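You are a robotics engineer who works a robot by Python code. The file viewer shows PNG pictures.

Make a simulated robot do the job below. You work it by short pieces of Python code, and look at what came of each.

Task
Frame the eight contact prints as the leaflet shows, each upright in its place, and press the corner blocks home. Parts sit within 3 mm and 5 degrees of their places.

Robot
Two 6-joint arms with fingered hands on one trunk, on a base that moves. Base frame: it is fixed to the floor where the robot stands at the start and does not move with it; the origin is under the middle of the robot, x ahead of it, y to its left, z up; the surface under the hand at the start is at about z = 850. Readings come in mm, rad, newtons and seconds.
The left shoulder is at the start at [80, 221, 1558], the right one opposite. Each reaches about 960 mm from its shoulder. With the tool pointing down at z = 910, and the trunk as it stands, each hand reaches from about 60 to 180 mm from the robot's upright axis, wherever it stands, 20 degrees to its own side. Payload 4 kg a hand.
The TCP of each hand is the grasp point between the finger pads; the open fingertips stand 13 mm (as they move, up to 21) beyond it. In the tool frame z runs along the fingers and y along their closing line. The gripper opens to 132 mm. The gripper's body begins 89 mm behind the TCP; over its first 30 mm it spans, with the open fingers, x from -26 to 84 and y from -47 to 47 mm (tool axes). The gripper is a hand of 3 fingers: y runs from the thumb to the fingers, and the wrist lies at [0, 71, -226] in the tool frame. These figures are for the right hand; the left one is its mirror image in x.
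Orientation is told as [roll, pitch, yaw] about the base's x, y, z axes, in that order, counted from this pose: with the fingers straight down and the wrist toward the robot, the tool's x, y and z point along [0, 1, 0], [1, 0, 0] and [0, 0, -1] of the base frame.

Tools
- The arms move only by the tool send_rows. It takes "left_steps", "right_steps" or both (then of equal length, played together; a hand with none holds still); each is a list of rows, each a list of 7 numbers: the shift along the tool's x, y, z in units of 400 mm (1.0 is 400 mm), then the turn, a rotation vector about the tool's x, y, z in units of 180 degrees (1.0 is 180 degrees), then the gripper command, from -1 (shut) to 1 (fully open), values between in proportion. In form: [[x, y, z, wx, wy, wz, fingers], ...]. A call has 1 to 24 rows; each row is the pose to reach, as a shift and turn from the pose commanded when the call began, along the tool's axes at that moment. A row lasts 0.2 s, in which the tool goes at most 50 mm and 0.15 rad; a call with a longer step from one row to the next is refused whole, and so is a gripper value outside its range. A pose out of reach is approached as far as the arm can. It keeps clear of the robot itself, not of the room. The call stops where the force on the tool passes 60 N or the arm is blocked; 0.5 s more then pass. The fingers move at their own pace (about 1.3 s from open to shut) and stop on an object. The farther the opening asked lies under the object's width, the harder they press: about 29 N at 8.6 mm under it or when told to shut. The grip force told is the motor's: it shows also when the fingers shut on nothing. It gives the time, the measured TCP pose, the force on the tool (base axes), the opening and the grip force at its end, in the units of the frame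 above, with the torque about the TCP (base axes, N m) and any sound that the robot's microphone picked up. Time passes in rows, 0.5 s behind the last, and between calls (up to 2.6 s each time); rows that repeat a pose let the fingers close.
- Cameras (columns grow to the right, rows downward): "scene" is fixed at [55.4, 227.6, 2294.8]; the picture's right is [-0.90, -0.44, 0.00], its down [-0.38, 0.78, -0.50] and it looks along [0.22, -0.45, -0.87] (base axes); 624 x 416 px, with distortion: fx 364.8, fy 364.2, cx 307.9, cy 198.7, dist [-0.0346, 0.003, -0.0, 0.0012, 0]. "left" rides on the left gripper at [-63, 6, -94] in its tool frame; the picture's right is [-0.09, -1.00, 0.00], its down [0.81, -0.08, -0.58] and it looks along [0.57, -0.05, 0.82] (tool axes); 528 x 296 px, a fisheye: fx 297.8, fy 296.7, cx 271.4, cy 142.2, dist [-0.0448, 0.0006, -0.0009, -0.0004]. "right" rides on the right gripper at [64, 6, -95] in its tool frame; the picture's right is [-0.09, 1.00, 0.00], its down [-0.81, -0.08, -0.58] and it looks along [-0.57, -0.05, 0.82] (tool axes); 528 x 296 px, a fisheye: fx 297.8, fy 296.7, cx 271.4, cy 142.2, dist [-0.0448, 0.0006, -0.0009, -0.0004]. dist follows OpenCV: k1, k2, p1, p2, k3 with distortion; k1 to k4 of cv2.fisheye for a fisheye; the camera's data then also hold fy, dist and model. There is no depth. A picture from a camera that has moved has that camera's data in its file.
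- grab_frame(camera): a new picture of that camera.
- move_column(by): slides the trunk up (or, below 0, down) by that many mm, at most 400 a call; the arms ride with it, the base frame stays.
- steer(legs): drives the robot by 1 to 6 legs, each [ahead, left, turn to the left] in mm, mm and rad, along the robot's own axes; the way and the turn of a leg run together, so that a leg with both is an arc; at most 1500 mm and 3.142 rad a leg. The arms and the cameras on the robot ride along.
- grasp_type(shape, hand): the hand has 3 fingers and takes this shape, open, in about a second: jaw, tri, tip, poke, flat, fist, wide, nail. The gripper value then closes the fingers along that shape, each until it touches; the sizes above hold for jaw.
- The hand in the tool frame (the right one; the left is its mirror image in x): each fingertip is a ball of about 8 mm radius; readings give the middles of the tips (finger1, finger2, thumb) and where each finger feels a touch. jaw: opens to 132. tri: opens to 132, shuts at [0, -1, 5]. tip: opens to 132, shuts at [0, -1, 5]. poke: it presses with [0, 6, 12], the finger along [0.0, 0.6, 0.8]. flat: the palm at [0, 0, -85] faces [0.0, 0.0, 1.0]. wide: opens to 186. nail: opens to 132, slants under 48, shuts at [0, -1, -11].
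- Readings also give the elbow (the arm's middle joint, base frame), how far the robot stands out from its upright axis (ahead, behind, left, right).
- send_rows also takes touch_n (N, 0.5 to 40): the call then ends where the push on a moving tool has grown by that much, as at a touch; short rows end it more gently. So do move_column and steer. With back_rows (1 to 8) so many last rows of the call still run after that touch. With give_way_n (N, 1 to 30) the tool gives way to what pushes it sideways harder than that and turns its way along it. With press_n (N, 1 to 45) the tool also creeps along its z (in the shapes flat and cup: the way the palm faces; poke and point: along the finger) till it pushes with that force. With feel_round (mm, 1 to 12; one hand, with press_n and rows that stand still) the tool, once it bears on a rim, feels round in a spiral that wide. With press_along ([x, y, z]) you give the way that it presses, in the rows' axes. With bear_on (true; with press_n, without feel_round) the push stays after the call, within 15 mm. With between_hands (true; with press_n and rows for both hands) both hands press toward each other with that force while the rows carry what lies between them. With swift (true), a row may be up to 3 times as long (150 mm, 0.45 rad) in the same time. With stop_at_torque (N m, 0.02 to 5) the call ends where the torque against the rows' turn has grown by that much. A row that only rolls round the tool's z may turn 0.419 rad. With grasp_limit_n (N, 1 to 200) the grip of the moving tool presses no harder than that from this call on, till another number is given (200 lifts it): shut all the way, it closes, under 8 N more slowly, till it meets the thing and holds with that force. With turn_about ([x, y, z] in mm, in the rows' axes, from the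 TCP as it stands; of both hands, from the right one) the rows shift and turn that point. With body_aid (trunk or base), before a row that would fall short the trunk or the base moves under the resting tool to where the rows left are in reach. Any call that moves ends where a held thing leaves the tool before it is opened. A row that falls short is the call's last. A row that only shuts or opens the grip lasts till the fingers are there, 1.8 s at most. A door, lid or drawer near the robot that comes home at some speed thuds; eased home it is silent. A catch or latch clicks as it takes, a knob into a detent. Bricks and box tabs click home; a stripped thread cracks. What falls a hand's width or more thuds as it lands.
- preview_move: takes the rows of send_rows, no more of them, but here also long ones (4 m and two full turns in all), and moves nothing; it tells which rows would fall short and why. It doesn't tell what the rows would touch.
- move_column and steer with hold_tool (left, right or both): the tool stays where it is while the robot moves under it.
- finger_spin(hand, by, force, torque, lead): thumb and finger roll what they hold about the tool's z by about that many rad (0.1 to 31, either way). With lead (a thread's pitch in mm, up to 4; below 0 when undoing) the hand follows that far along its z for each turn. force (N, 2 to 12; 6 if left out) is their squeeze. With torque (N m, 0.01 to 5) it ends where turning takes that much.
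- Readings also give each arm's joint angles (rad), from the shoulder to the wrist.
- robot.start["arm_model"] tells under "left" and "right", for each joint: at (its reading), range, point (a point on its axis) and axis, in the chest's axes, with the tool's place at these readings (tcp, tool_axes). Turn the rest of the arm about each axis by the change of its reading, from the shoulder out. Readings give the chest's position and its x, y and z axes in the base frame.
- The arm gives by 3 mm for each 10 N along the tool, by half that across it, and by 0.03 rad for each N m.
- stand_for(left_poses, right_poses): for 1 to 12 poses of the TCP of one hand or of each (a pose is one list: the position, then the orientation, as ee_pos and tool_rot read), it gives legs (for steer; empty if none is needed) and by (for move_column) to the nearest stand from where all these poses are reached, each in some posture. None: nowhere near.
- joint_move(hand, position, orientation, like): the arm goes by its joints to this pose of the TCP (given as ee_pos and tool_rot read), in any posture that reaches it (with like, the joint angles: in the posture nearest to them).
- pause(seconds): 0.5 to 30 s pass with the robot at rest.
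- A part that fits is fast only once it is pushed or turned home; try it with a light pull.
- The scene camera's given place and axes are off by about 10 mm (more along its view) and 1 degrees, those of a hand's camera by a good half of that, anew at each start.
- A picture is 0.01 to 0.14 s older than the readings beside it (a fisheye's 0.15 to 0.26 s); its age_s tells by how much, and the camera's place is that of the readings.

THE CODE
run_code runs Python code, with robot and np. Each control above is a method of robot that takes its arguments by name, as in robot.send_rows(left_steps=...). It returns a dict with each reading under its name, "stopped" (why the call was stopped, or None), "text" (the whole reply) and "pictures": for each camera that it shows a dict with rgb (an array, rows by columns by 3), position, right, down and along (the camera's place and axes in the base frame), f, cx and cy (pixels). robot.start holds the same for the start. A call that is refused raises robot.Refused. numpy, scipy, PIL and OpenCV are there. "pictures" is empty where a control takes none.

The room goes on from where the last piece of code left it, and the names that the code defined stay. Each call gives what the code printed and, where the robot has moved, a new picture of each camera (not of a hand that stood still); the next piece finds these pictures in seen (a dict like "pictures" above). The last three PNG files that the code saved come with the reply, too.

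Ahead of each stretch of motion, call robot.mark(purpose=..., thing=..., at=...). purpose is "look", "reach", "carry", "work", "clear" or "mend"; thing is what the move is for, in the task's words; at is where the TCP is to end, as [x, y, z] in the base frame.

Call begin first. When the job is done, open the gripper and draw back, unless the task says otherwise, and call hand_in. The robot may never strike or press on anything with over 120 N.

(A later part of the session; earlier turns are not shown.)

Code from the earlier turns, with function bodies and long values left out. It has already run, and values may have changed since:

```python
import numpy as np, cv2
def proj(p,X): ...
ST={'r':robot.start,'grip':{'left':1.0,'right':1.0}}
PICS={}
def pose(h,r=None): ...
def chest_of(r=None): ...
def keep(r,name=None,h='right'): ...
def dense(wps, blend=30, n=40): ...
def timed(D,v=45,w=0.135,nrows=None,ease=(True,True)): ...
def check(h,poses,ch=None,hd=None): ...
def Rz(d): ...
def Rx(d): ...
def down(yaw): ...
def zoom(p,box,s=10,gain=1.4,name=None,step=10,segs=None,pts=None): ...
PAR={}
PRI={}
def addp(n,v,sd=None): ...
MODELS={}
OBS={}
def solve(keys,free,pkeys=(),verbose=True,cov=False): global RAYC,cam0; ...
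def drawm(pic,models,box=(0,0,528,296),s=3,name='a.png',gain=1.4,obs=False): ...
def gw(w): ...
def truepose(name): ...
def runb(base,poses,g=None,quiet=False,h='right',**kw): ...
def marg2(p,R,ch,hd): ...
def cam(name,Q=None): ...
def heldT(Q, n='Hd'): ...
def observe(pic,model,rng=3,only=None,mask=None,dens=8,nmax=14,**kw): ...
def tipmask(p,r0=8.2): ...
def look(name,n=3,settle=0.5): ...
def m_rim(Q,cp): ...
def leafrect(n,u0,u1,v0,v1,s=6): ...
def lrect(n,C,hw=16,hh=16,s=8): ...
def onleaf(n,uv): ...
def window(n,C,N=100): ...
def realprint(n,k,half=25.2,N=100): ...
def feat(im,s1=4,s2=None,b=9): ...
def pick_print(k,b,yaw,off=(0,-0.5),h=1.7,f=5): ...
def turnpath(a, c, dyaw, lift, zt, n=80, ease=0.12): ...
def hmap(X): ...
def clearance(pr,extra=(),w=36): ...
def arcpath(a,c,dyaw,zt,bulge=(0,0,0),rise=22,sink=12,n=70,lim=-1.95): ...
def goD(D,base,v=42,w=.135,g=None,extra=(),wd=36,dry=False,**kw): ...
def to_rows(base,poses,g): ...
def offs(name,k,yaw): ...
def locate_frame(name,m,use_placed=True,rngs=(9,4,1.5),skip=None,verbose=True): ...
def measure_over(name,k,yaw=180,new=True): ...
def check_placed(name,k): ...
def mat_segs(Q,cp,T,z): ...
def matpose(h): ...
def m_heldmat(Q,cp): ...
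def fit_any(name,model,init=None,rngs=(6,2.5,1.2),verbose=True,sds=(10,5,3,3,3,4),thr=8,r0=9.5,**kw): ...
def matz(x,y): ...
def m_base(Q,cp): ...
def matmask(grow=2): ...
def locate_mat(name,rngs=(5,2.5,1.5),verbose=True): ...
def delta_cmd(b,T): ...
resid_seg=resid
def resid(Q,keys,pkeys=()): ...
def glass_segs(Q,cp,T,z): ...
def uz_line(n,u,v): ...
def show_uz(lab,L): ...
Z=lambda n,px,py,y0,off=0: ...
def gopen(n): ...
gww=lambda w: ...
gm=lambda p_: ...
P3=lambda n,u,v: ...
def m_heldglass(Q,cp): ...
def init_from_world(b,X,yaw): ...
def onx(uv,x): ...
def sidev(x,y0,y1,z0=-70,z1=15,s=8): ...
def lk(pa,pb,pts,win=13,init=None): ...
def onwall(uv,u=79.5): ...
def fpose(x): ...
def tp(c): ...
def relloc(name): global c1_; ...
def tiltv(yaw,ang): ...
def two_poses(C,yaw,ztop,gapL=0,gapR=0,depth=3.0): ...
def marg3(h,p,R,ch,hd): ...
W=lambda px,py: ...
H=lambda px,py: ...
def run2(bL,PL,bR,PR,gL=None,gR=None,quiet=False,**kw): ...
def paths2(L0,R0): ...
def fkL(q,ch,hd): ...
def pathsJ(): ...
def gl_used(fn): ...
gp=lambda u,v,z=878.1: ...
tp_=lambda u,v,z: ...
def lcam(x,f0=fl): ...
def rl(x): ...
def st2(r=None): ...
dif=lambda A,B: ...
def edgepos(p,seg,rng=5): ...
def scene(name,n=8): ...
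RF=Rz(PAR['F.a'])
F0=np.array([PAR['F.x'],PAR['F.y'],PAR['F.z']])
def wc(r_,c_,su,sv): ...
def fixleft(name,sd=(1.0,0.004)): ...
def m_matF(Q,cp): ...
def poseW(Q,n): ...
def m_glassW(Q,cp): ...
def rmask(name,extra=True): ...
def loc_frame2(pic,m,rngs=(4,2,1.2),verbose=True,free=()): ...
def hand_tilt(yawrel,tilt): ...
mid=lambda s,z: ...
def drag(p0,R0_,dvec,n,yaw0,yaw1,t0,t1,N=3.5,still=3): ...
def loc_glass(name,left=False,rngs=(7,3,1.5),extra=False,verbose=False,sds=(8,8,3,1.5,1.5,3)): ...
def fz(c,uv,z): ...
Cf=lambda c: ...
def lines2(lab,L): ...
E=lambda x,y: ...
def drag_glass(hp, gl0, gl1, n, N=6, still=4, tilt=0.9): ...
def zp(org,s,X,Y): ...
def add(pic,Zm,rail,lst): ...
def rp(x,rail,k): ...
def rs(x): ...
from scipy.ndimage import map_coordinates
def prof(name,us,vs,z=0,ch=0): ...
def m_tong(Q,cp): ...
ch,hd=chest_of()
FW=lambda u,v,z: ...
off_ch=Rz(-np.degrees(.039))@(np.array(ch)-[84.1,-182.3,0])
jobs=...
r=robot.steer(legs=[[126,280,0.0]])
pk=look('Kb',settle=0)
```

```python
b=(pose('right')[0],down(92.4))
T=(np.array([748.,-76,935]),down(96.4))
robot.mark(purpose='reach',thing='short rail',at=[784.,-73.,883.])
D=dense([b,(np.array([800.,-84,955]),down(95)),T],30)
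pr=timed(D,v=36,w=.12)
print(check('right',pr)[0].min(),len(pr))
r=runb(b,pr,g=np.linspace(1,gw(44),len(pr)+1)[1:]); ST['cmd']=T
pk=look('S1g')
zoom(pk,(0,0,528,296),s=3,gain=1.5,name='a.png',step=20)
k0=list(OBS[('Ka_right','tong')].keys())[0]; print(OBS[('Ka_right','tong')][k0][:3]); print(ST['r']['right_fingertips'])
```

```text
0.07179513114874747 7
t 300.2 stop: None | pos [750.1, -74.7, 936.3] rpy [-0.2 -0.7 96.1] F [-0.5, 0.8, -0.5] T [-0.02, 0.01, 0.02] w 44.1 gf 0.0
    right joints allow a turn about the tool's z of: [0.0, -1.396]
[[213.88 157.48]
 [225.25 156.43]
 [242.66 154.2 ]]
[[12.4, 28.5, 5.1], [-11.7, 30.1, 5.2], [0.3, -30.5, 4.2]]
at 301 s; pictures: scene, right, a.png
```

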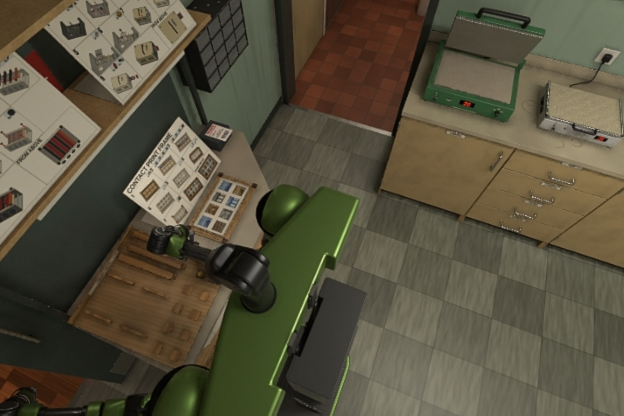

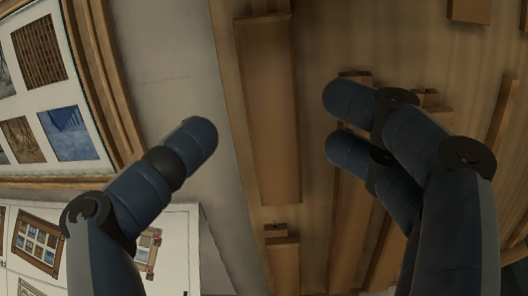

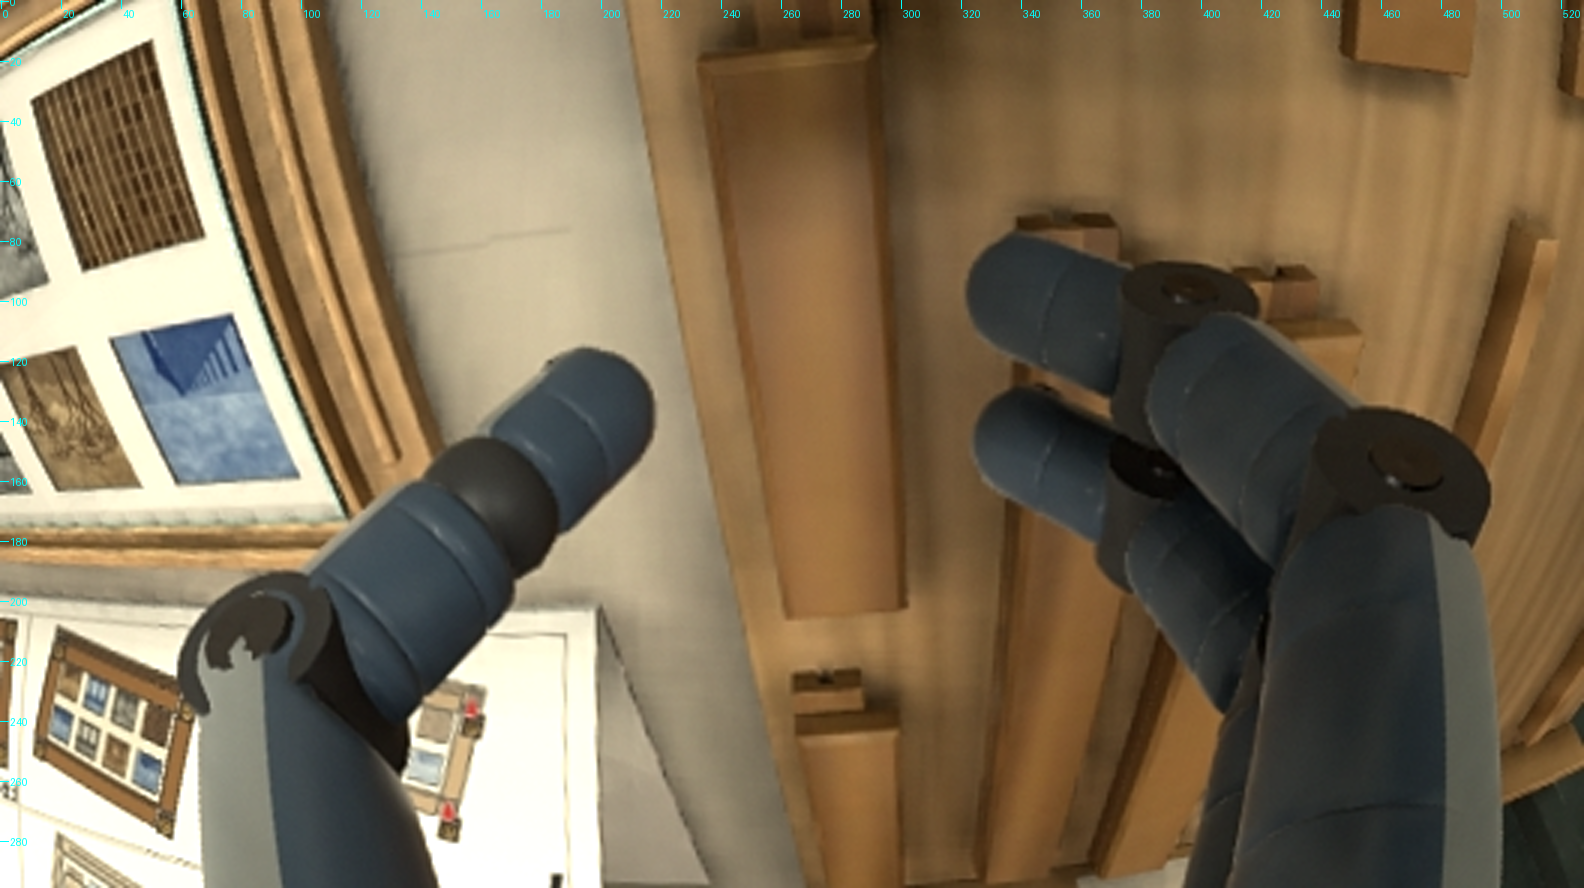

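```python
for k,v,sd in (('RL.W',15.2,.4),('RL.wl',5.0,.5),('RL.h1',8.5,.4),('RL.hs',16.5,.5),('RL.ch',2.6,.4),('RL.ten',9.8,.5),('RL.LL',138.7,1),('RL.LS',78.0,1),('RL.z0',862.7,1)): addp(k,v,sd)
def rail_segs(Q,cp,T,L,tag=''):
    W,wl,h1,hs,ch_,ten=[Q['RL.'+k] for k in('W','wl','h1','hs','ch','ten')]; h2=hs+ch_; Lu_=L-ten
    o0=T(0,0,0); ea,ew,ez=T(1,0,0)-o0,T(0,1,0)-o0,T(0,0,1)-o0; d=cp-o0; ca,cw,cz=d@ea,d@ew,d@ez; o={}
    for s in (1,-1):
        sl=(s*cw-W)/(cz-hs)
        if sl>-0.8: o[tag+'s%d'%s]=(T(-Lu_+3,s*W,hs),T(Lu_-3,s*W,hs),s*ew,-1 if sl>.15 else 0)
        elif sl<-1.1: o[tag+'t%d'%s]=(T(-Lu_+3,s*(W-ch_),h2),T(Lu_-3,s*(W-ch_),h2),s*ew,0)
        if sl>.15: o[tag+'b%d'%s]=(T(-Lu_,s*W,h1 if s>0 else 0),T(Lu_,s*W,h1 if s>0 else 0),s*ew,1)
        sl=(s*ca-Lu_)/(cz-hs)
        if sl>-0.85: o[tag+'es%d'%s]=(T(s*Lu_,-W+1,hs),T(s*Lu_,W-1,hs),s*ea,-1 if sl>.05 else 0)
        else: o[tag+'et%d'%s]=(T(s*(Lu_-ch_),-W+3,h2),T(s*(Lu_-ch_),W-3,h2),s*ea,0)
        if sl>.2:
            o[tag+'eb%d'%s]=(T(s*Lu_,-W+1,h1),T(s*Lu_,W-1,h1),s*ea,1)
        if sl>-.6:
            o[tag+'nt%d'%s]=(T(s*L,-W+1,h1),T(s*L,wl-1,h1),s*ea,-1 if sl>.25 else 0)
        if sl>.25:
            o[tag+'nb%d'%s]=(T(s*L,-W+.5,0),T(s*L,-9.5,0),s*ea,1); o[tag+'nc%d'%s]=(T(s*L,-2,0),T(s*L,wl-.5,0),s*ea,1)
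    return o
def railT(Q,n):
    Rm=Rz(Q[n+'.a'])@Rx(Q.get(n+'.r',0)); o_=np.array([Q[n+'.x'],Q[n+'.y'],Q['RL.z0']]); return lambda a,w,z:o_+Rm@np.array([a,w,z],float)
TRAY={'S1':(784,-73,186.4),'S2':(971.4,-55,5.7),'L1':(897.4,52.6,6.6),'L2':(889,-1.9,5.8)}
for n,v in TRAY.items():
    for k,x,sd in zip('xya',v,(8,8,3)): addp(n+'.'+k,x,sd)
    MODELS[n]=(lambda n: lambda Q,cp: rail_segs(Q,cp,railT(Q,n),Q['RL.LS' if n[0]=='S' else 'RL.LL']))(n)
def observe2(pic,model,rng=3,mask=None,dens=3,nmax=40,thr=3,only=None,trim=.04):
    c=cam(pic); S_=MODELS[model](PAR,c['position']); im=c['rgb'].astype(float); o={}
    if mask is None: mask=PICS[pic].get('mask')
    ts=np.arange(-rng-1,rng+1.01,.25)
    for k,sg in S_.items():
        if only and not only(k): continue
        a,b_,N,pol=sg[:4]; n=int(np.clip(np.linalg.norm(b_-a)/dens,3,nmax)); out=[]
        X=a+np.linspace(trim,1-trim,n)[:,None]*(b_-a); e=(b_-a)/np.linalg.norm(b_-a)
        U=proj(c,X); Ut=proj(c,X+e*.5)-U; Un=proj(c,X+N*.5)-U
        for u,t,nn in zip(U,Ut,Un):
            if not(2<u[0]<525 and 1<u[1]<294): continue
            t=t/np.linalg.norm(t); nv=np.array([-t[1],t[0]]); nv*=np.sign(nv@nn)
            G_=u+ts[:,None,None]*nv+np.array([-1.5,-.75,0,.75,1.5])[None,:,None]*t
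            if mask is not None and mask[np.clip(G_[...,1].round().astype(int),0,295),np.clip(G_[...,0].round().astype(int),0,527)].any(): continue
            pf=np.stack([map_coordinates(im[...,i],[G_[...,1],G_[...,0]],order=1,mode='nearest').mean(1) for i in range(3)],1)
            dd=(pf[8:]-pf[:-8])/2*0.5+(pf[6:-2]-pf[2:-6])*0.5; tt=ts[4:-4]
            sc=np.linalg.norm(dd,axis=1)/1.73 if pol==0 else pol*(dd@[.5,.35,.15])
            i=int(np.argmax(sc))
            if sc[i]<thr or i==0 or i==len(sc)-1: continue
            wgt=np.clip(sc-.6*sc[i],0,None)*(abs(tt-tt[i])<=1.01); out.append(u+nv*(wgt@tt/wgt.sum()))
        if out: o[k]=np.array(out)
    OBS[(pic,model)]=o; return sum(len(m) for m in o.values())
m=rmask('S1g',False)
def loc_frame3(pic,m,rngs=(5,2.5,1.3),verbose=True,st=4,extra=()):
    for k in 'xyz': addp(pic+'.t'+k,PAR[pic+'.t'+k],st if k!='z' else 1.5)
    for rng in rngs:
        observe(pic,'matF',rng,mask=m,thr=8,dens=5,trim=.08); observe(pic,'post',rng,mask=m,thr=8,dens=3); observe(pic,'base',rng,mask=m,thr=6,dens=6,nmax=50,only=lambda s:s.startswith('b')); observe(pic,'tong',min(rng,2.5),mask=m,thr=6,dens=5,nmax=50,trim=.02)
        solve([(pic,x) for x in('matF','post','base','tong')],[pic+'.*']+list(extra),verbose=verbose and rng==rngs[-1])
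    b=truepose(pic); print('true-reading',(b[0]-PICS[pic].get('tcp',pose('right')[0])).round(1)); return b
print(PRI['S1g_right.tx'],PRI['S1g_right.rx'], PICS['S1g_right'].keys())
print(truepose('S1g_right')[0]-pose('right')[0])
drawm('S1g_right',['S1','S2','L2','L1','matF','tong'],name='a.png')
```

```text
(0.0, 0.7) (0.0, 0.003) dict_keys(['position', 'right', 'down', 'along', 'f', 'cx', 'cy', 'fy', 'dist', 'model', 'age_s', 'rgb', 'sd', 'tcp', 'R', 'tips', 'mask', 'settled'])
[-0.66  0.78 -0.15]
at 301 s; pictures: a.png
```

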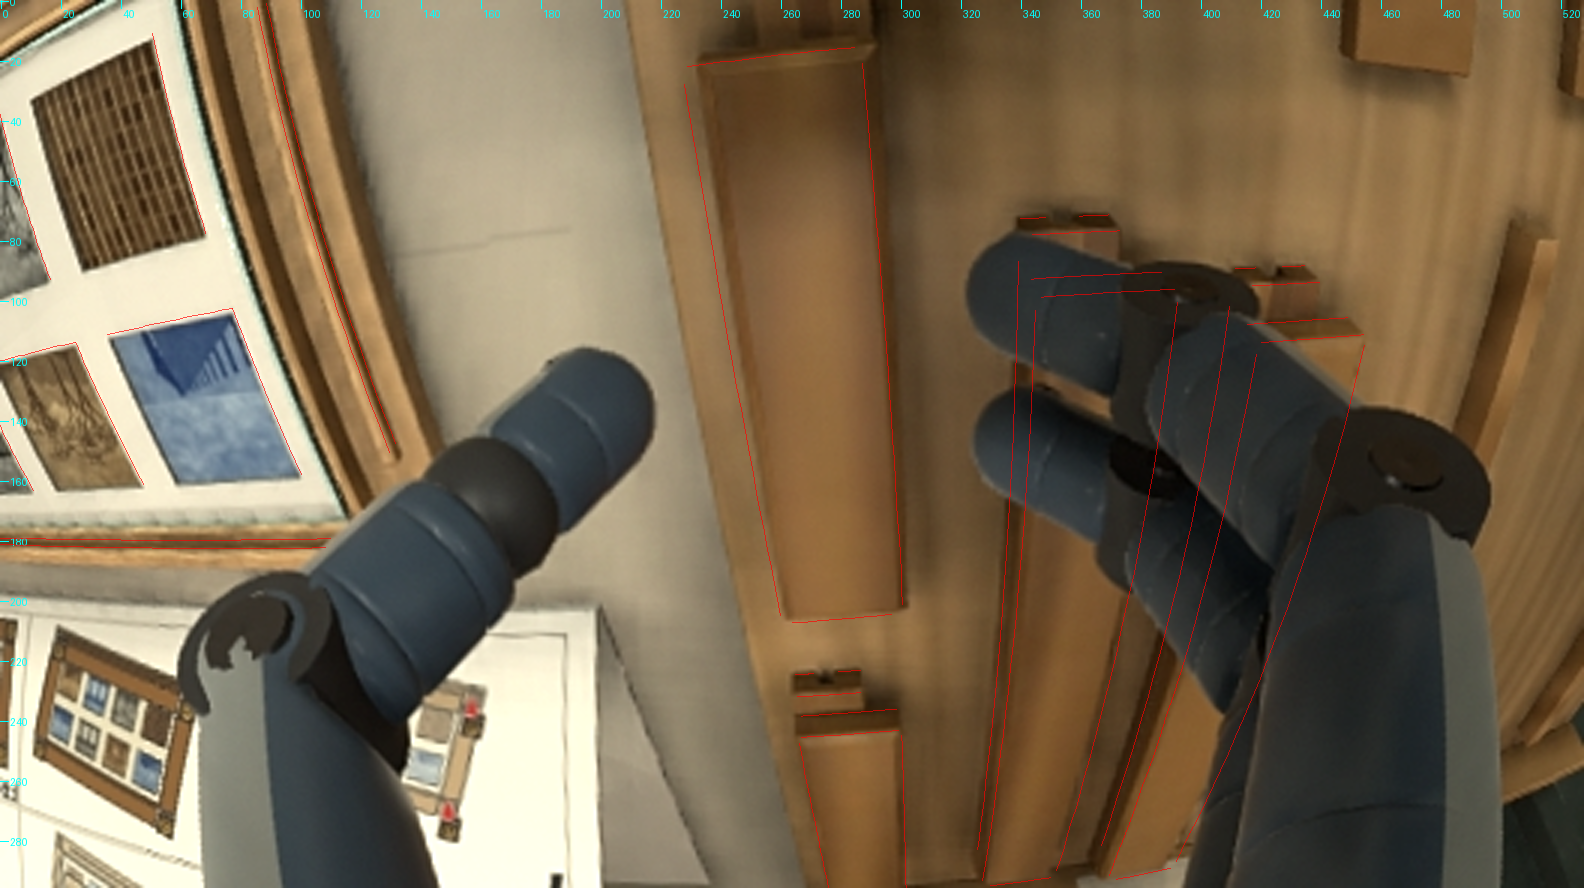

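```python
PAR['S1.y']+=1.5; PAR['S1.a']-=.6; PAR['S1.x']-=1
views={'S1g':['S1','S2','L1','L2'],'Kb':['S1','S2','L1','L2'],'Ga':['S2','L1','L2'],'Ja':['S2','L1','L2'],'Gv':['L1']}
def vmask(n):
    m=rmask(n,n in('Ga','Ja','Gv'))
    return m
for rng in (3,1.8,1.2):
    keys=[]
    for n,rs_ in views.items():
        for r_ in rs_:
            observe2(n+'_right',r_,rng,mask=vmask(n),thr=4,dens=4,nmax=30); keys.append((n+'_right',r_))
    solve(keys,['RL.*','S1.*','S2.*','L1.*','L2.*']+[n+'_right.*' for n in views],verbose=rng==1.2)
drawm('S1g_right',['S1','S2'],box=(215,0,330,296),s=5,name='a.png',gain=1.7)
drawm('Kb_right',['S1','S2','L2','L1'],box=(270,0,500,230),s=5,name='b.png',gain=1.7)
print({n:(truepose(n+'_right')[0]-PICS[n+'_right']['tcp']).round(1) for n in views})
```

```text
cost 132.2 S1g/S1:64,0.14 S1g/S2:58,0.22 S1g/L1:45,0.09 S1g/L2:53,0.30 Kb/S1:5,0.48 Kb/S2:36,0.35 Kb/L1:3,0.38 Kb/L2:13,0.34 Ga/S2:58,0.24 Ga/L1:78,0.15 Ga/L2:53,0.18 Ja/S2:89,0.20 Ja/L1:9,0.15 Ja/L2:47,0.17 Gv/L1:36,0.16
RL.W=14.39(0.04) RL.wl=5.00(0.50) RL.h1=8.24(0.10) RL.hs=17.43(0.10) RL.ch=2.58(0.30) RL.ten=9.73(0.07) RL.LL=138.76(0.38) RL.LS=78.21(0.21) RL.z0=861.18(0.50) S1.x=783.26(0.38) S1.y=-71.69(0.35) S1.a=185.72(0.10) S2.x=972.29(0.70) S2.y=-55.98(0.39) S2.a=5.56(0.10) L1.x=897.90(0.59) L1.y=50.58(0.43) L1.a=5.63(0.09) L2.x=888.87(0.55) L2.y=-2.62(0.36) L2.a=5.50(0.09)
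{'S1g': array([-1.3,  1.7,  0.9]), 'Kb': array([ 1.5, -0. ,  0.1]), 'Ga': array([-1.4,  0.4,  0.3]), 'Ja': array([-1.1,  1. ,  0.8]), 'Gv': array([ 1. , -1.2, -1.7])}
at 301 s; pictures: a.png, b.png
```

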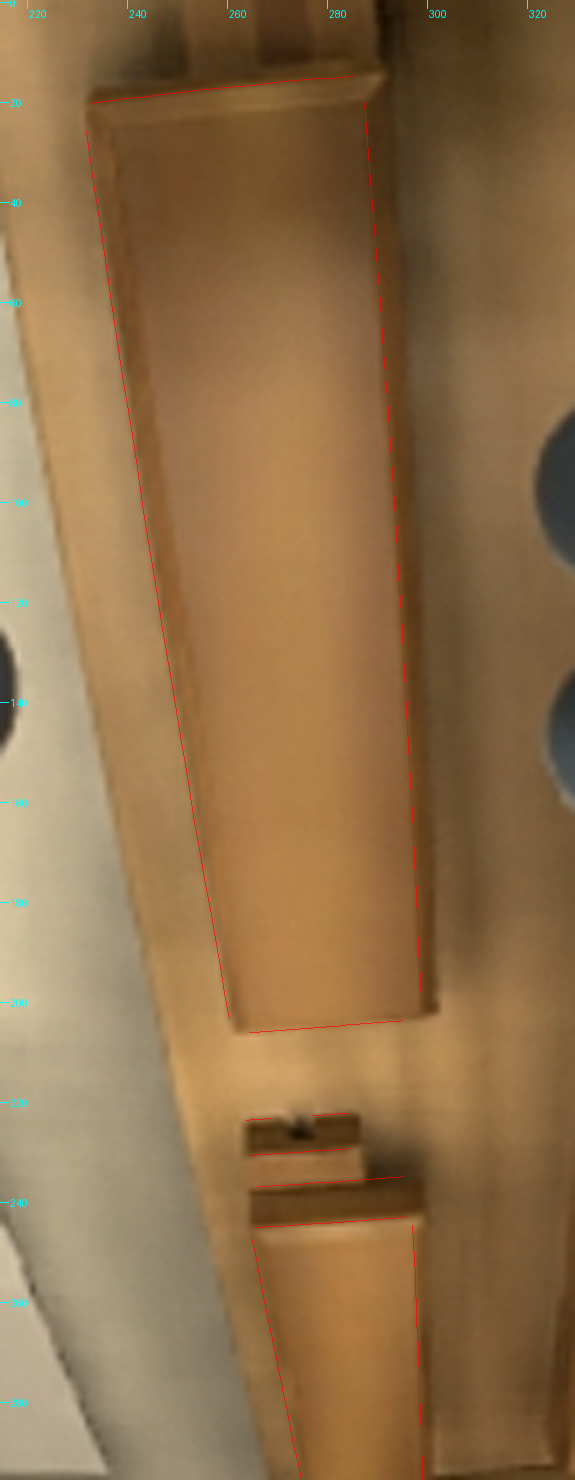

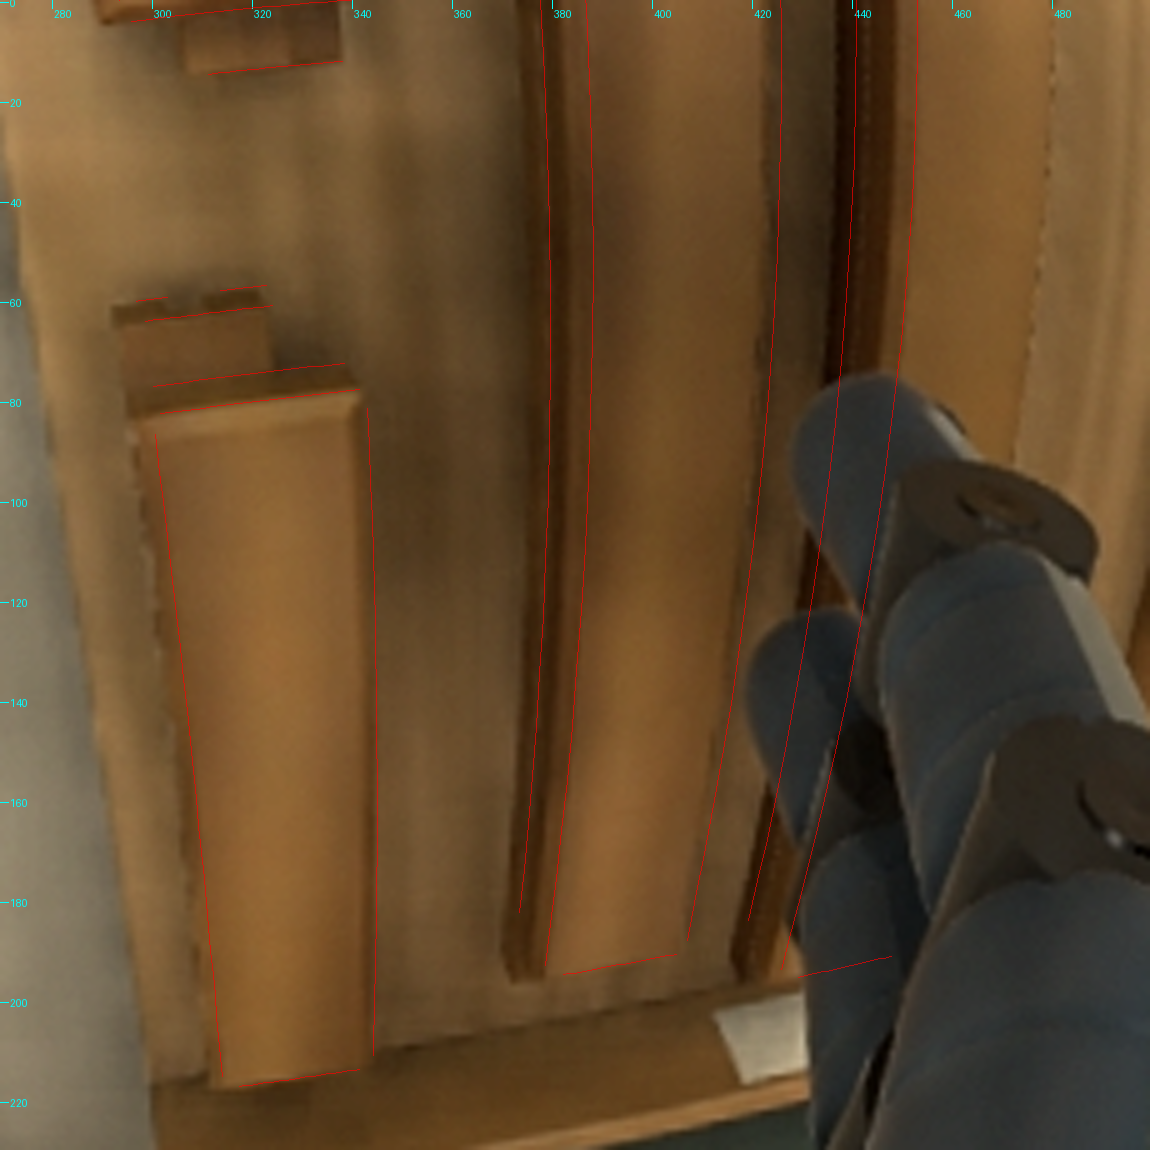

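```python
_rs0=rail_segs
def rail_segs(Q,cp,T,L,tag=''):
    o=_rs0(Q,cp,T,L,tag); W,hs,ch_,ten=[Q['RL.'+k] for k in('W','hs','ch','ten')]; h2=hs+Q['RL.cz']; Lu_=L-ten
    o0=T(0,0,0); ea,ew,ez=T(1,0,0)-o0,T(0,1,0)-o0,T(0,0,1)-o0; d=cp-o0; ca,cw,cz=d@ea,d@ew,d@ez
    for s in (1,-1):
        sl=(s*cw-W)/(cz-hs)
        if sl>-0.35: o[tag+'t%d'%s]=(T(-Lu_+4,s*(W-ch_),h2),T(Lu_-4,s*(W-ch_),h2),s*ew,-1)
        elif tag+'t%d'%s in o: o[tag+'t%d'%s]=(T(-Lu_+4,s*(W-ch_),h2),T(Lu_-4,s*(W-ch_),h2),s*ew,0)
        if tag+'et%d'%s in o: o[tag+'et%d'%s]=(T(s*(Lu_-ch_),-W+3,h2),T(s*(Lu_-ch_),W-3,h2),s*ea,0)
    return o
for k,v,sd in (('RL.W',15.2,.4),('RL.wl',5.0,.5),('RL.h1',8.4,.4),('RL.hs',16.6,.5),('RL.ch',2.6,.4),('RL.cz',2.5,.4),('RL.ten',9.8,.5),('RL.LL',138.7,1),('RL.LS',78.0,1),('RL.z0',862.5,1)): addp(k,v,sd)
TRAY={'S1':(783.2,-71.2,185.7),'S2':(971.6,-55.3,5.6),'L1':(897.6,51.5,5.9),'L2':(889,-2.2,5.6)}
for n,v in TRAY.items():
    for k,x,sd in zip('xya',v,(8,8,3)): addp(n+'.'+k,x,sd)
for k in 'xyz': addp('Kb_right.t'+k,0,2.5); addp('Kb_right.r'+k,0,.006); addp('S1g_right.t'+k,0,.7); addp('S1g_right.r'+k,0,.003)
PAR['Kb_right.ty']=2.0
drawm('Kb_right',['S1','S2','L2','L1'],box=(270,0,500,230),s=5,name='b.png',gain=1.7)
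drawm('S1g_right',['S1','S2'],box=(215,0,330,296),s=5,name='a.png',gain=1.7)
```

```text
at 301 s; pictures: b.png, a.png
```

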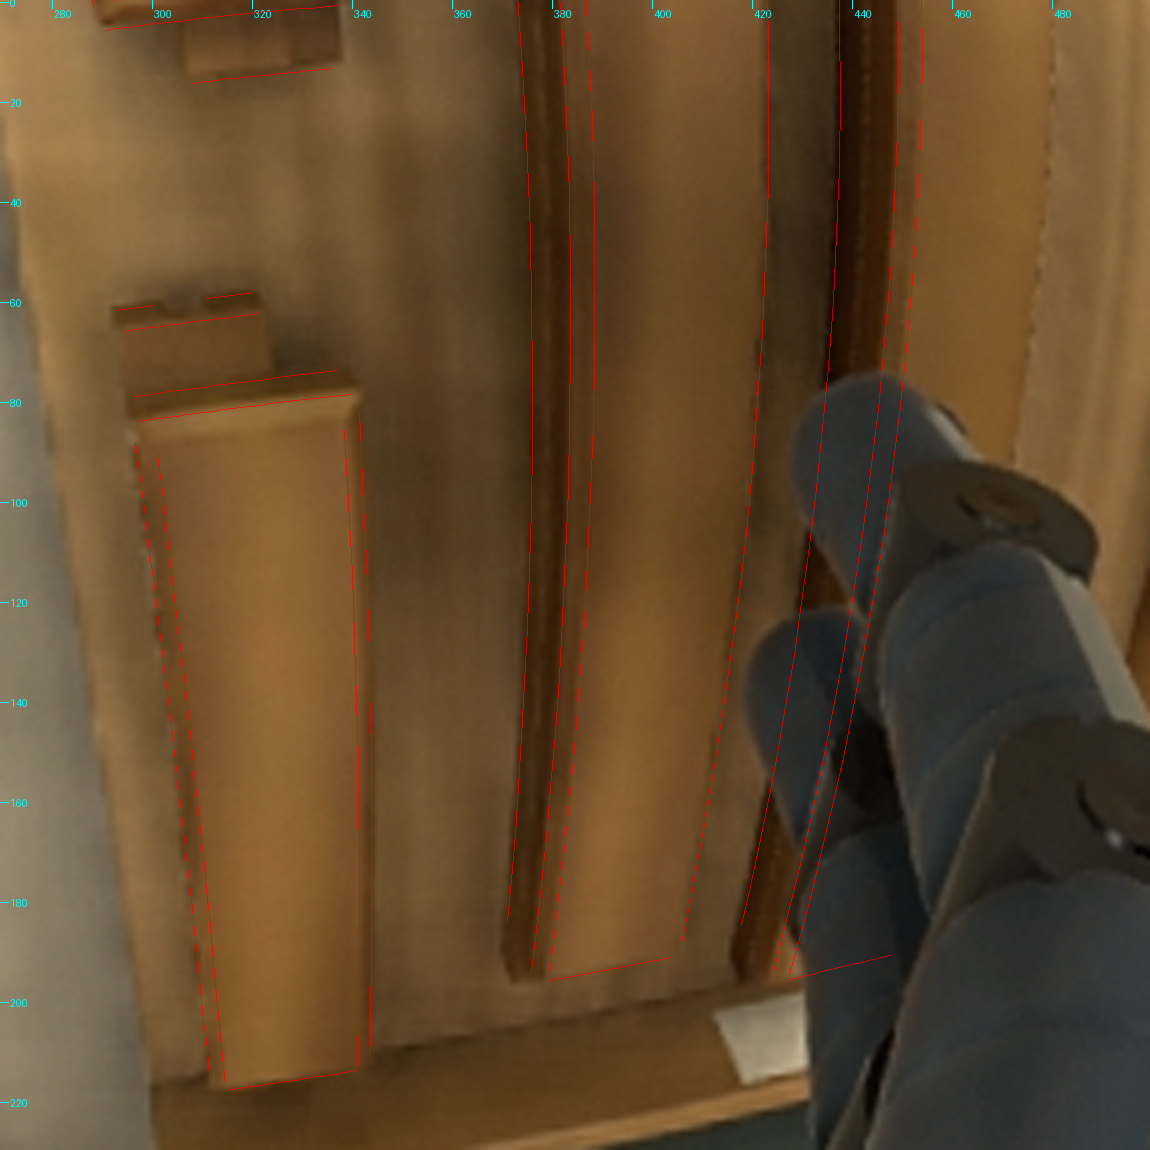

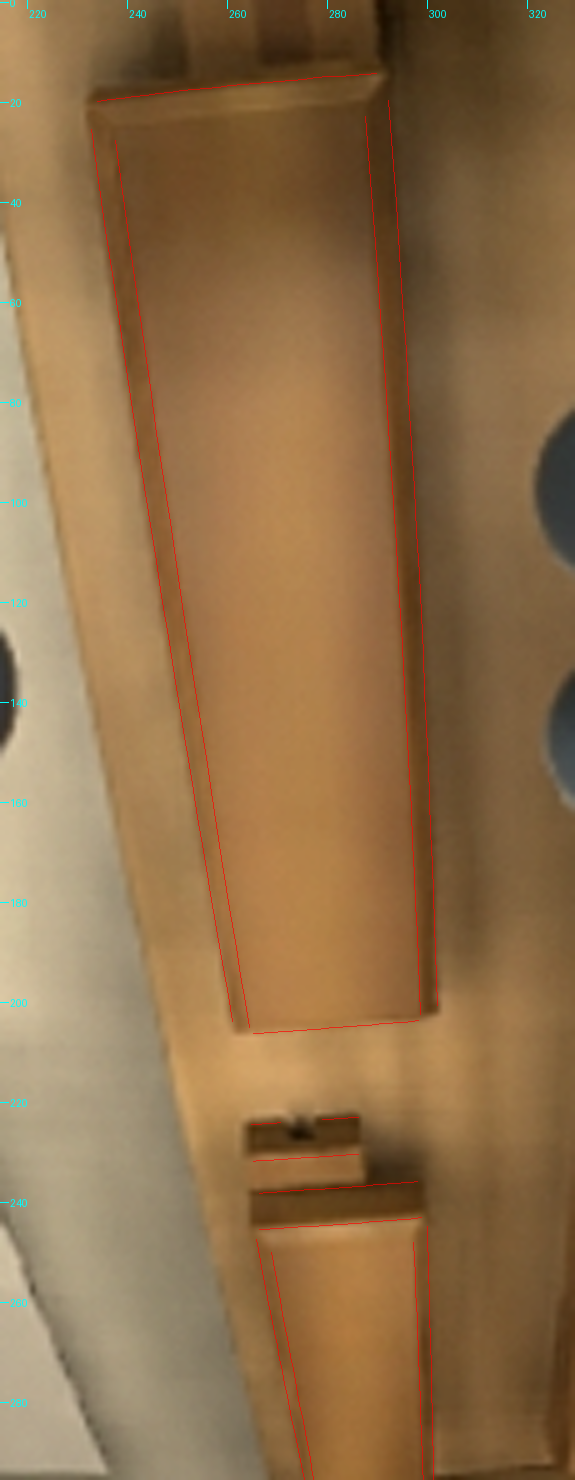

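```python
for rng in (1.6,1.2,1.0):
    keys=[]
    for n,rs_ in views.items():
        for r_ in rs_:
            observe2(n+'_right',r_,rng,mask=vmask(n),thr=3,dens=4,nmax=30); keys.append((n+'_right',r_))
    solve(keys,['RL.*','S1.*','S2.*','L1.*','L2.*']+[n+'_right.*' for n in views],verbose=rng==1.0)
print({n:(truepose(n+'_right')[0]-PICS[n+'_right']['tcp']).round(1) for n in views})
resid_seg('S1g_right','S1'); resid_seg('S1g_right','S2'); resid_seg('Kb_right','S2')
```

```text
cost 170.0 S1g/S1:104,0.21 S1g/S2:92,0.17 S1g/L1:61,0.13 S1g/L2:60,0.26 Kb/S1:3,0.21 Kb/S2:96,0.24 Kb/L1:17,0.12 Kb/L2:50,0.16 Ga/S2:77,0.22 Ga/L1:117,0.17 Ga/L2:90,0.20 Ja/S2:115,0.20 Ja/L1:9,0.10 Ja/L2:59,0.12 Gv/L1:52,0.21
RL.W=15.53(0.05) RL.wl=5.00(0.50) RL.h1=8.17(0.10) RL.hs=17.32(0.10) RL.ch=2.65(0.03) RL.ten=9.73(0.07) RL.LL=139.01(0.38) RL.LS=78.09(0.22) RL.z0=860.97(0.52) S1.x=783.94(0.44) S1.y=-71.25(0.37) S1.a=185.60(0.10) S2.x=972.33(0.80) S2.y=-55.82(0.44) S2.a=5.48(0.10) L1.x=898.96(0.67) L1.y=50.34(0.46) L1.a=5.49(0.09) L2.x=889.85(0.63) L2.y=-2.96(0.39) L2.a=5.43(0.09) RL.cz=2.10(0.08)
{'S1g': array([-0.3,  0.8, -0.4]), 'Kb': array([ 1.9,  1. , -1.1]), 'Ga': array([-0.6, -0.6, -0.2]), 'Ja': array([-0.5,  1.1,  0.5]), 'Gv': array([-0.7,  0.4,  0. ])}
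at 301 s; pictures: none, as the robot has not moved
```

```python
def railtop(): return PAR['RL.z0']+PAR['RL.hs']+PAR['RL.cz']
HELD={'L':'RL.LS'}
def m_heldrail(Q,cp):
    o_,Rm=heldT(Q); h2=Q['RL.hs']+Q['RL.cz']
    return rail_segs(Q,cp,lambda a,w,z:o_+Rm@np.array([a,w,z-h2],float),Q[HELD['L']])
MODELS['heldrail']=m_heldrail
def fit_rail(name,init=None,rngs=(3,1.6,1.2),sds=(3,3,2,2,1.5,2),verbose=True,thr=3,r0=9.5):
    PICS[name+'_tool']=dict(PICS[name+'_right']); m=tipmask(PICS[name+'_tool'],r0)
    if init is None: init=[PAR['Hd.'+k] for k in 'xyzpqa']
    for k,v,sd in zip('xyzpqa',init,sds): addp('Hd.'+k,v,sd)
    for rng in rngs:
        observe2(name+'_tool','heldrail',rng,mask=m,thr=thr,dens=3,nmax=60); solve([(name+'_tool','heldrail')],['Hd.*'],verbose=verbose and rng==rngs[-1])
    return heldT(PAR)
b=truepose('S1g_right')
G=(np.array([PAR['S1.x'],PAR['S1.y'],railtop()+1.0]),down(95.6))
Gc=delta_cmd(b,G); print(b[0],G[0],Gc[0],ST['cmd'][0])
D=dense([ST['cmd'],(Gc[0]+[0,0,24],Gc[1]),Gc],16)
pr=timed(D,v=16,w=.1); print(len(pr),check('right',pr)[0].min())
r=runb(ST['cmd'],pr); ST['cmd']=Gc
pk=look('S1d'); b=truepose('S1d_right'); print(b[0])
ini=init_from_world(b,[PAR['S1.x'],PAR['S1.y'],railtop()],PAR['S1.a']); print(np.round(ini,1))
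fit_rail('S1d',ini)
drawm('S1d_tool',['heldrail'],box=(130,0,430,296),s=4,name='a.png',gain=1.7)
```

```text
[749.78 -74.13 935.78] [783.94 -71.25 881.4 ] [782.16 -73.12 880.61] [748. -76. 935.]
7 0.08442118519531183
t 302.4 stop: None | pos [784.2, -71.5, 880.3] rpy [ 0.   0.1 95.7] F [-0.3, 0.1, 1.3] T [-0.03, 0.0, 0.01] w 43.3 gf 0.0
    right joints allow a turn about the tool's z of: [0.349, -1.396]
[783.61 -71.52 880.96]
[-0.4  0.2  0.6 -0.1  0.   0.1]
cost 23.9 S1/heldrail:115,0.23
Hd.x=-1.09(0.36) Hd.y=0.72(0.03) Hd.z=1.52(0.12) Hd.p=1.98(0.54) Hd.q=-0.38(0.19) Hd.a=-0.04(0.03)
at 303 s; pictures: scene, right, a.png
```

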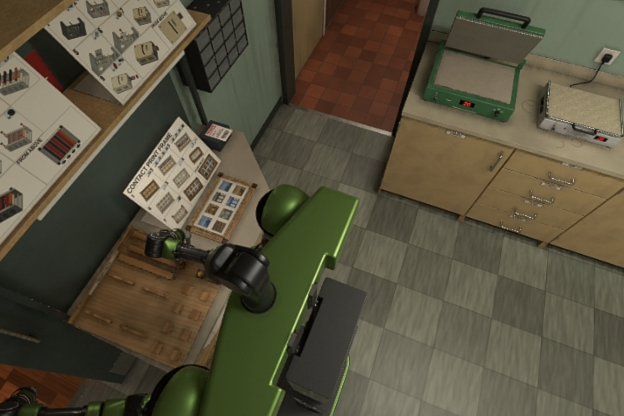

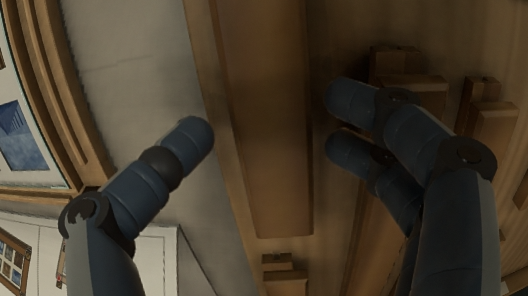

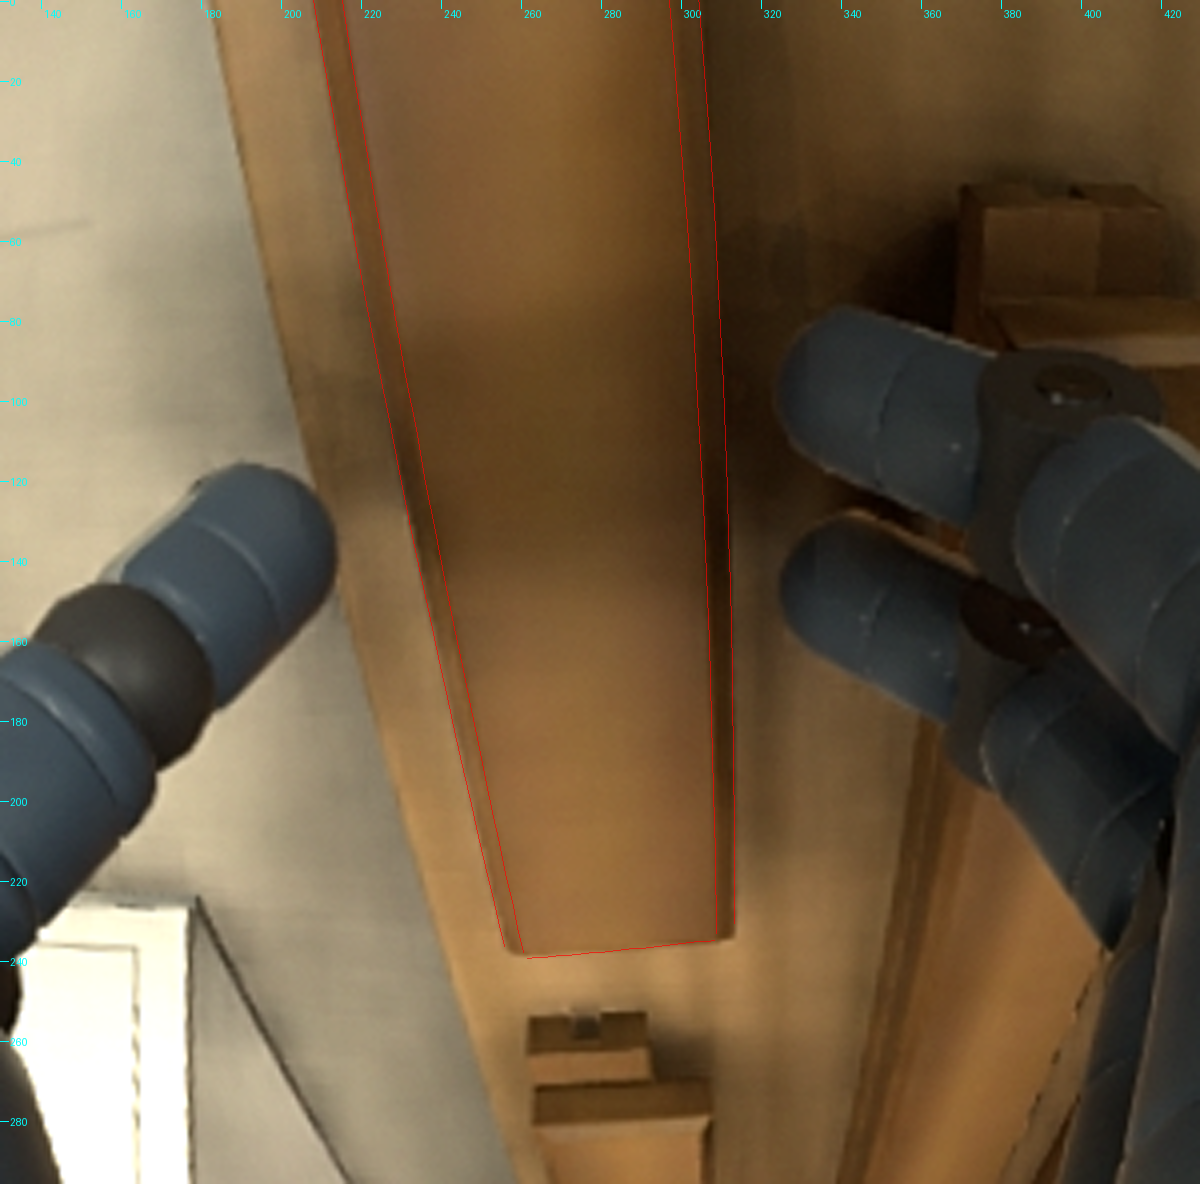

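```python
c=ST['cmd']; c2=(c[0]+c[1]@[0,0.9,1.3],c[1])
r=runb(c,[c2,c2,c2],g=[gw(37),gw(35),-1],grasp_limit_n=16); ST['cmd']=c2
print(r['text'].split('right_shape')[1][:330])
pk=look('S1c',settle=0); fit_rail('S1c',sds=(3,3,2,1.5,1.5,2))
drawm('S1c_tool',['heldrail'],box=(130,0,430,296),s=4,name='a.png',gain=1.7)
```

```text
t 304.7 stop: None | pos [783.6, -70.7, 878.5] rpy [ 0.   0.1 95.7] F [-0.5, 0.2, -0.1] T [0.01, -0.04, -0.01] w 27.4 gf 15.9
    right_touch: [[12.2, 16.1, 4.7], [-11.7, 15.5, 5.4], [-0.1, -14.4, 4.5]]
    right joints allow a turn about the tool's z of: [0.349, -1.396]
: jaw
right_fingertips: [[12.5, 22.0, 5.2], [-12.0, 21.8, 5.0], [-0.3, -20.7, 3.1]]
right_touch: [[12.2, 16.1, 4.7], [-11.7, 15.5, 5.4], [-0.1, -14.4, 4.5]]
right_joint angles: [-0.201, 0.326, 0.0, 1.408, -0.712, -1.785, -1.562]
right_elbow: [441.0, -83.9, 1089.3]
right joints allow a turn about the tool's z of: [0.349, -1.396]

cost 13.2 S1/heldrail:59,0.20
Hd.x=-7.35(0.68) Hd.y=0.11(0.04) Hd.z=6.16(0.25) Hd.p=0.24(0.58) Hd.q=-1.46(0.34) Hd.a=0.59(0.05)
at 305 s; pictures: scene, right, a.png
```

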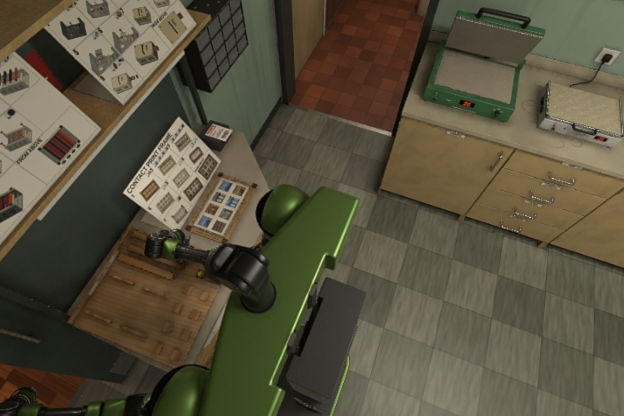

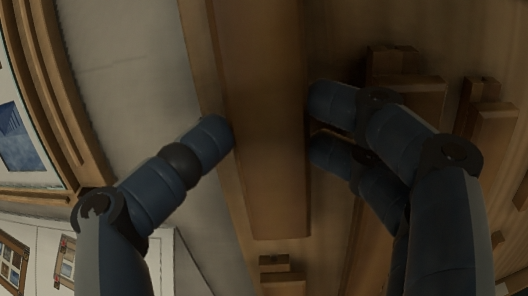

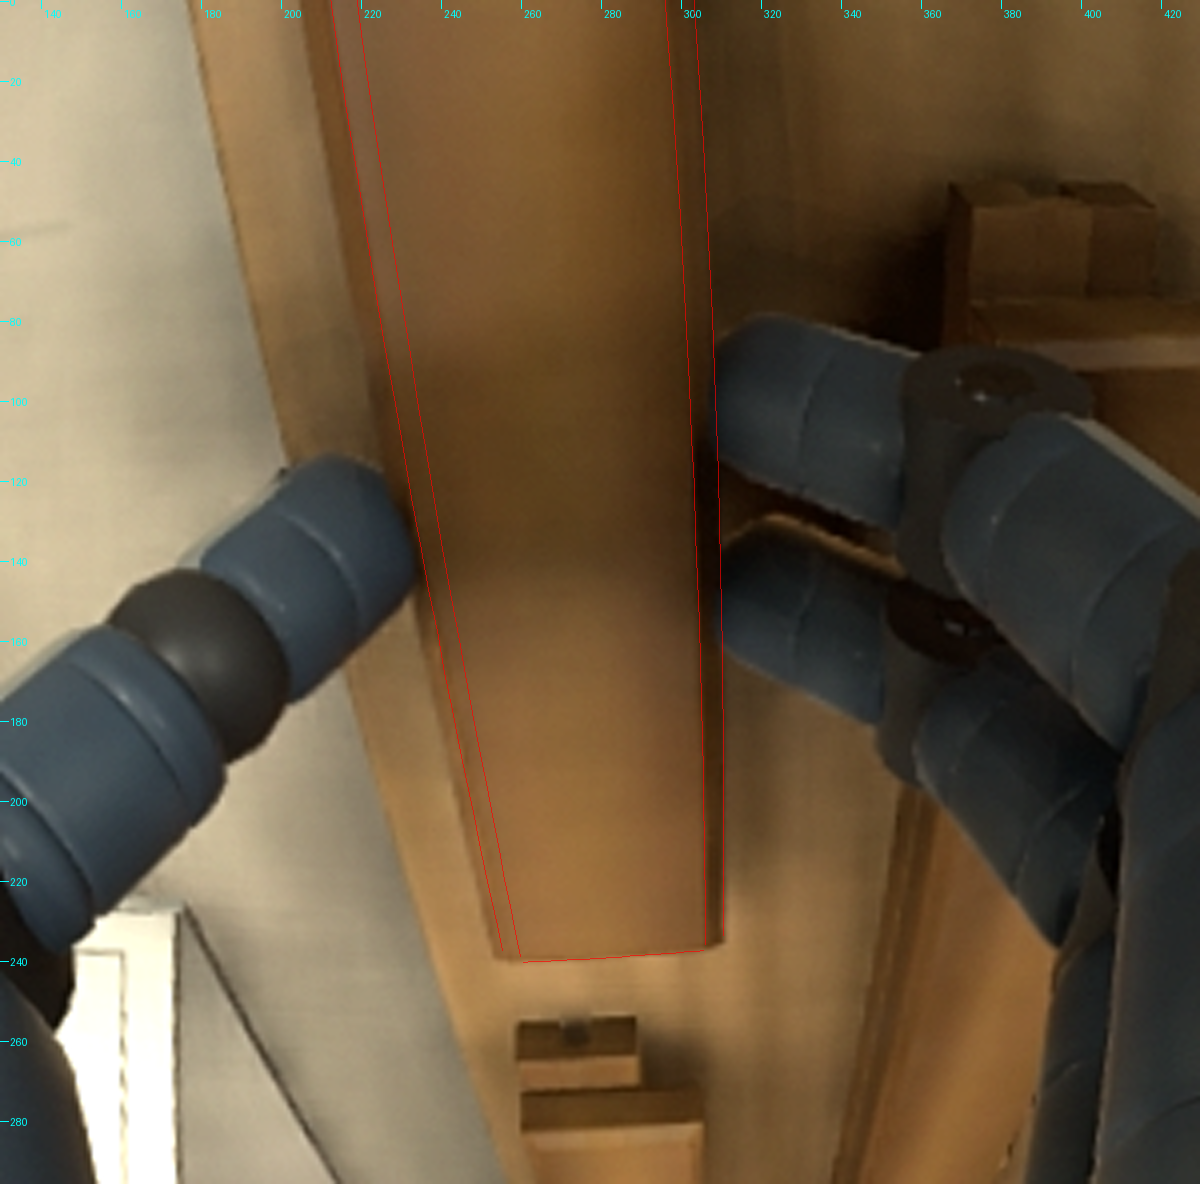

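```python
def score_model(pic,model,mask,n=25):
    c=cam(pic); S_=MODELS[model](PAR,c['position']); key=('lum',pic)
    if key not in CACHE: CACHE[key]=cv2.GaussianBlur(np.log(c['rgb'].astype(np.float32)+12),(0,0),.8)
    im=CACHE[key]; tot=0
    for k,sg in S_.items():
        a,b_,N,pol=sg[:4]; nn=int(np.clip(np.linalg.norm(b_-a)/4,4,n*2)); X=a+np.linspace(.03,.97,nn)[:,None]*(b_-a); e=(b_-a)/np.linalg.norm(b_-a)
        U=proj(c,X); t=proj(c,X+e*.5)-U; un=proj(c,X+N*.5)-U; ok=(U[:,0]>3)&(U[:,0]<524)&(U[:,1]>1)&(U[:,1]<294)
        U,t,un=U[ok],t[ok],un[ok]
        if not len(U): continue
        ok=~mask[U[:,1].astype(int),U[:,0].astype(int)]; U,t,un=U[ok],t[ok],un[ok]
        if not len(U): continue
        nv=np.c_[-t[:,1],t[:,0]]/np.linalg.norm(t,axis=1)[:,None]; nv*=np.sign((nv*un).sum(1))[:,None]
        f=lambda P_:cv2.remap(im,P_[:,:1].astype(np.float32),P_[:,1:].astype(np.float32),cv2.INTER_LINEAR)[:,0]
        d=f(U+nv)-f(U-nv); s=np.linalg.norm(d,axis=1)/1.73 if pol==0 else pol*d.mean(1)
        tot+=np.tanh(s/.15).sum()
    return tot
CACHE={}
def coarse(pic,model,mask,grids):
    import itertools
    base={k:PAR[k] for k in grids}; best=(-1e9,None)
    for combo in itertools.product(*grids.values()):
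        for k,d in zip(grids,combo): PAR[k]=base[k]+d
        s=score_model(pic,model,mask)
        if s>best[0]: best=(s,combo)
    for k,d in zip(grids,best[1]): PAR[k]=base[k]+d
    return best
def fit_rail(name,init=None,rngs=(1.8,1.2),sds=(3,3,2,1.5,1.5,2),verbose=True,thr=2.5,r0=9.5,search=True):
    PICS[name+'_tool']=dict(PICS[name+'_right']); m=tipmask(PICS[name+'_tool'],r0); pic=name+'_tool'
    if init is None: init=[PAR['Hd.'+k] for k in 'xyzpqa']
    for k,v,sd in zip('xyzpqa',init,sds): addp('Hd.'+k,v,sd)
    if search:
        coarse(pic,'heldrail',m,{'Hd.y':np.arange(-2,2.1,.4),'Hd.a':np.arange(-1.2,1.3,.4),'Hd.z':[-1.5,0,1.5]})
        coarse(pic,'heldrail',m,{'Hd.x':np.arange(-5,5.1,.7)})
    for rng in rngs:
        observe2(pic,'heldrail',rng,mask=m,thr=thr,dens=3,nmax=60); solve([(pic,'heldrail')],['Hd.*'],verbose=verbose and rng==rngs[-1])
    return heldT(PAR)
fit_rail('S1c',[-1.6,0,-.3,0,0,0])
drawm('S1c_tool',['heldrail'],box=(130,0,430,296),s=4,name='a.png',gain=1.7)
```

```text
cost 19.8 S1/heldrail:91,0.22
Hd.x=-0.79(0.37) Hd.y=-0.29(0.04) Hd.z=-0.77(0.15) Hd.p=1.97(0.57) Hd.q=0.41(0.20) Hd.a=0.52(0.04)
at 305 s; pictures: a.png
```

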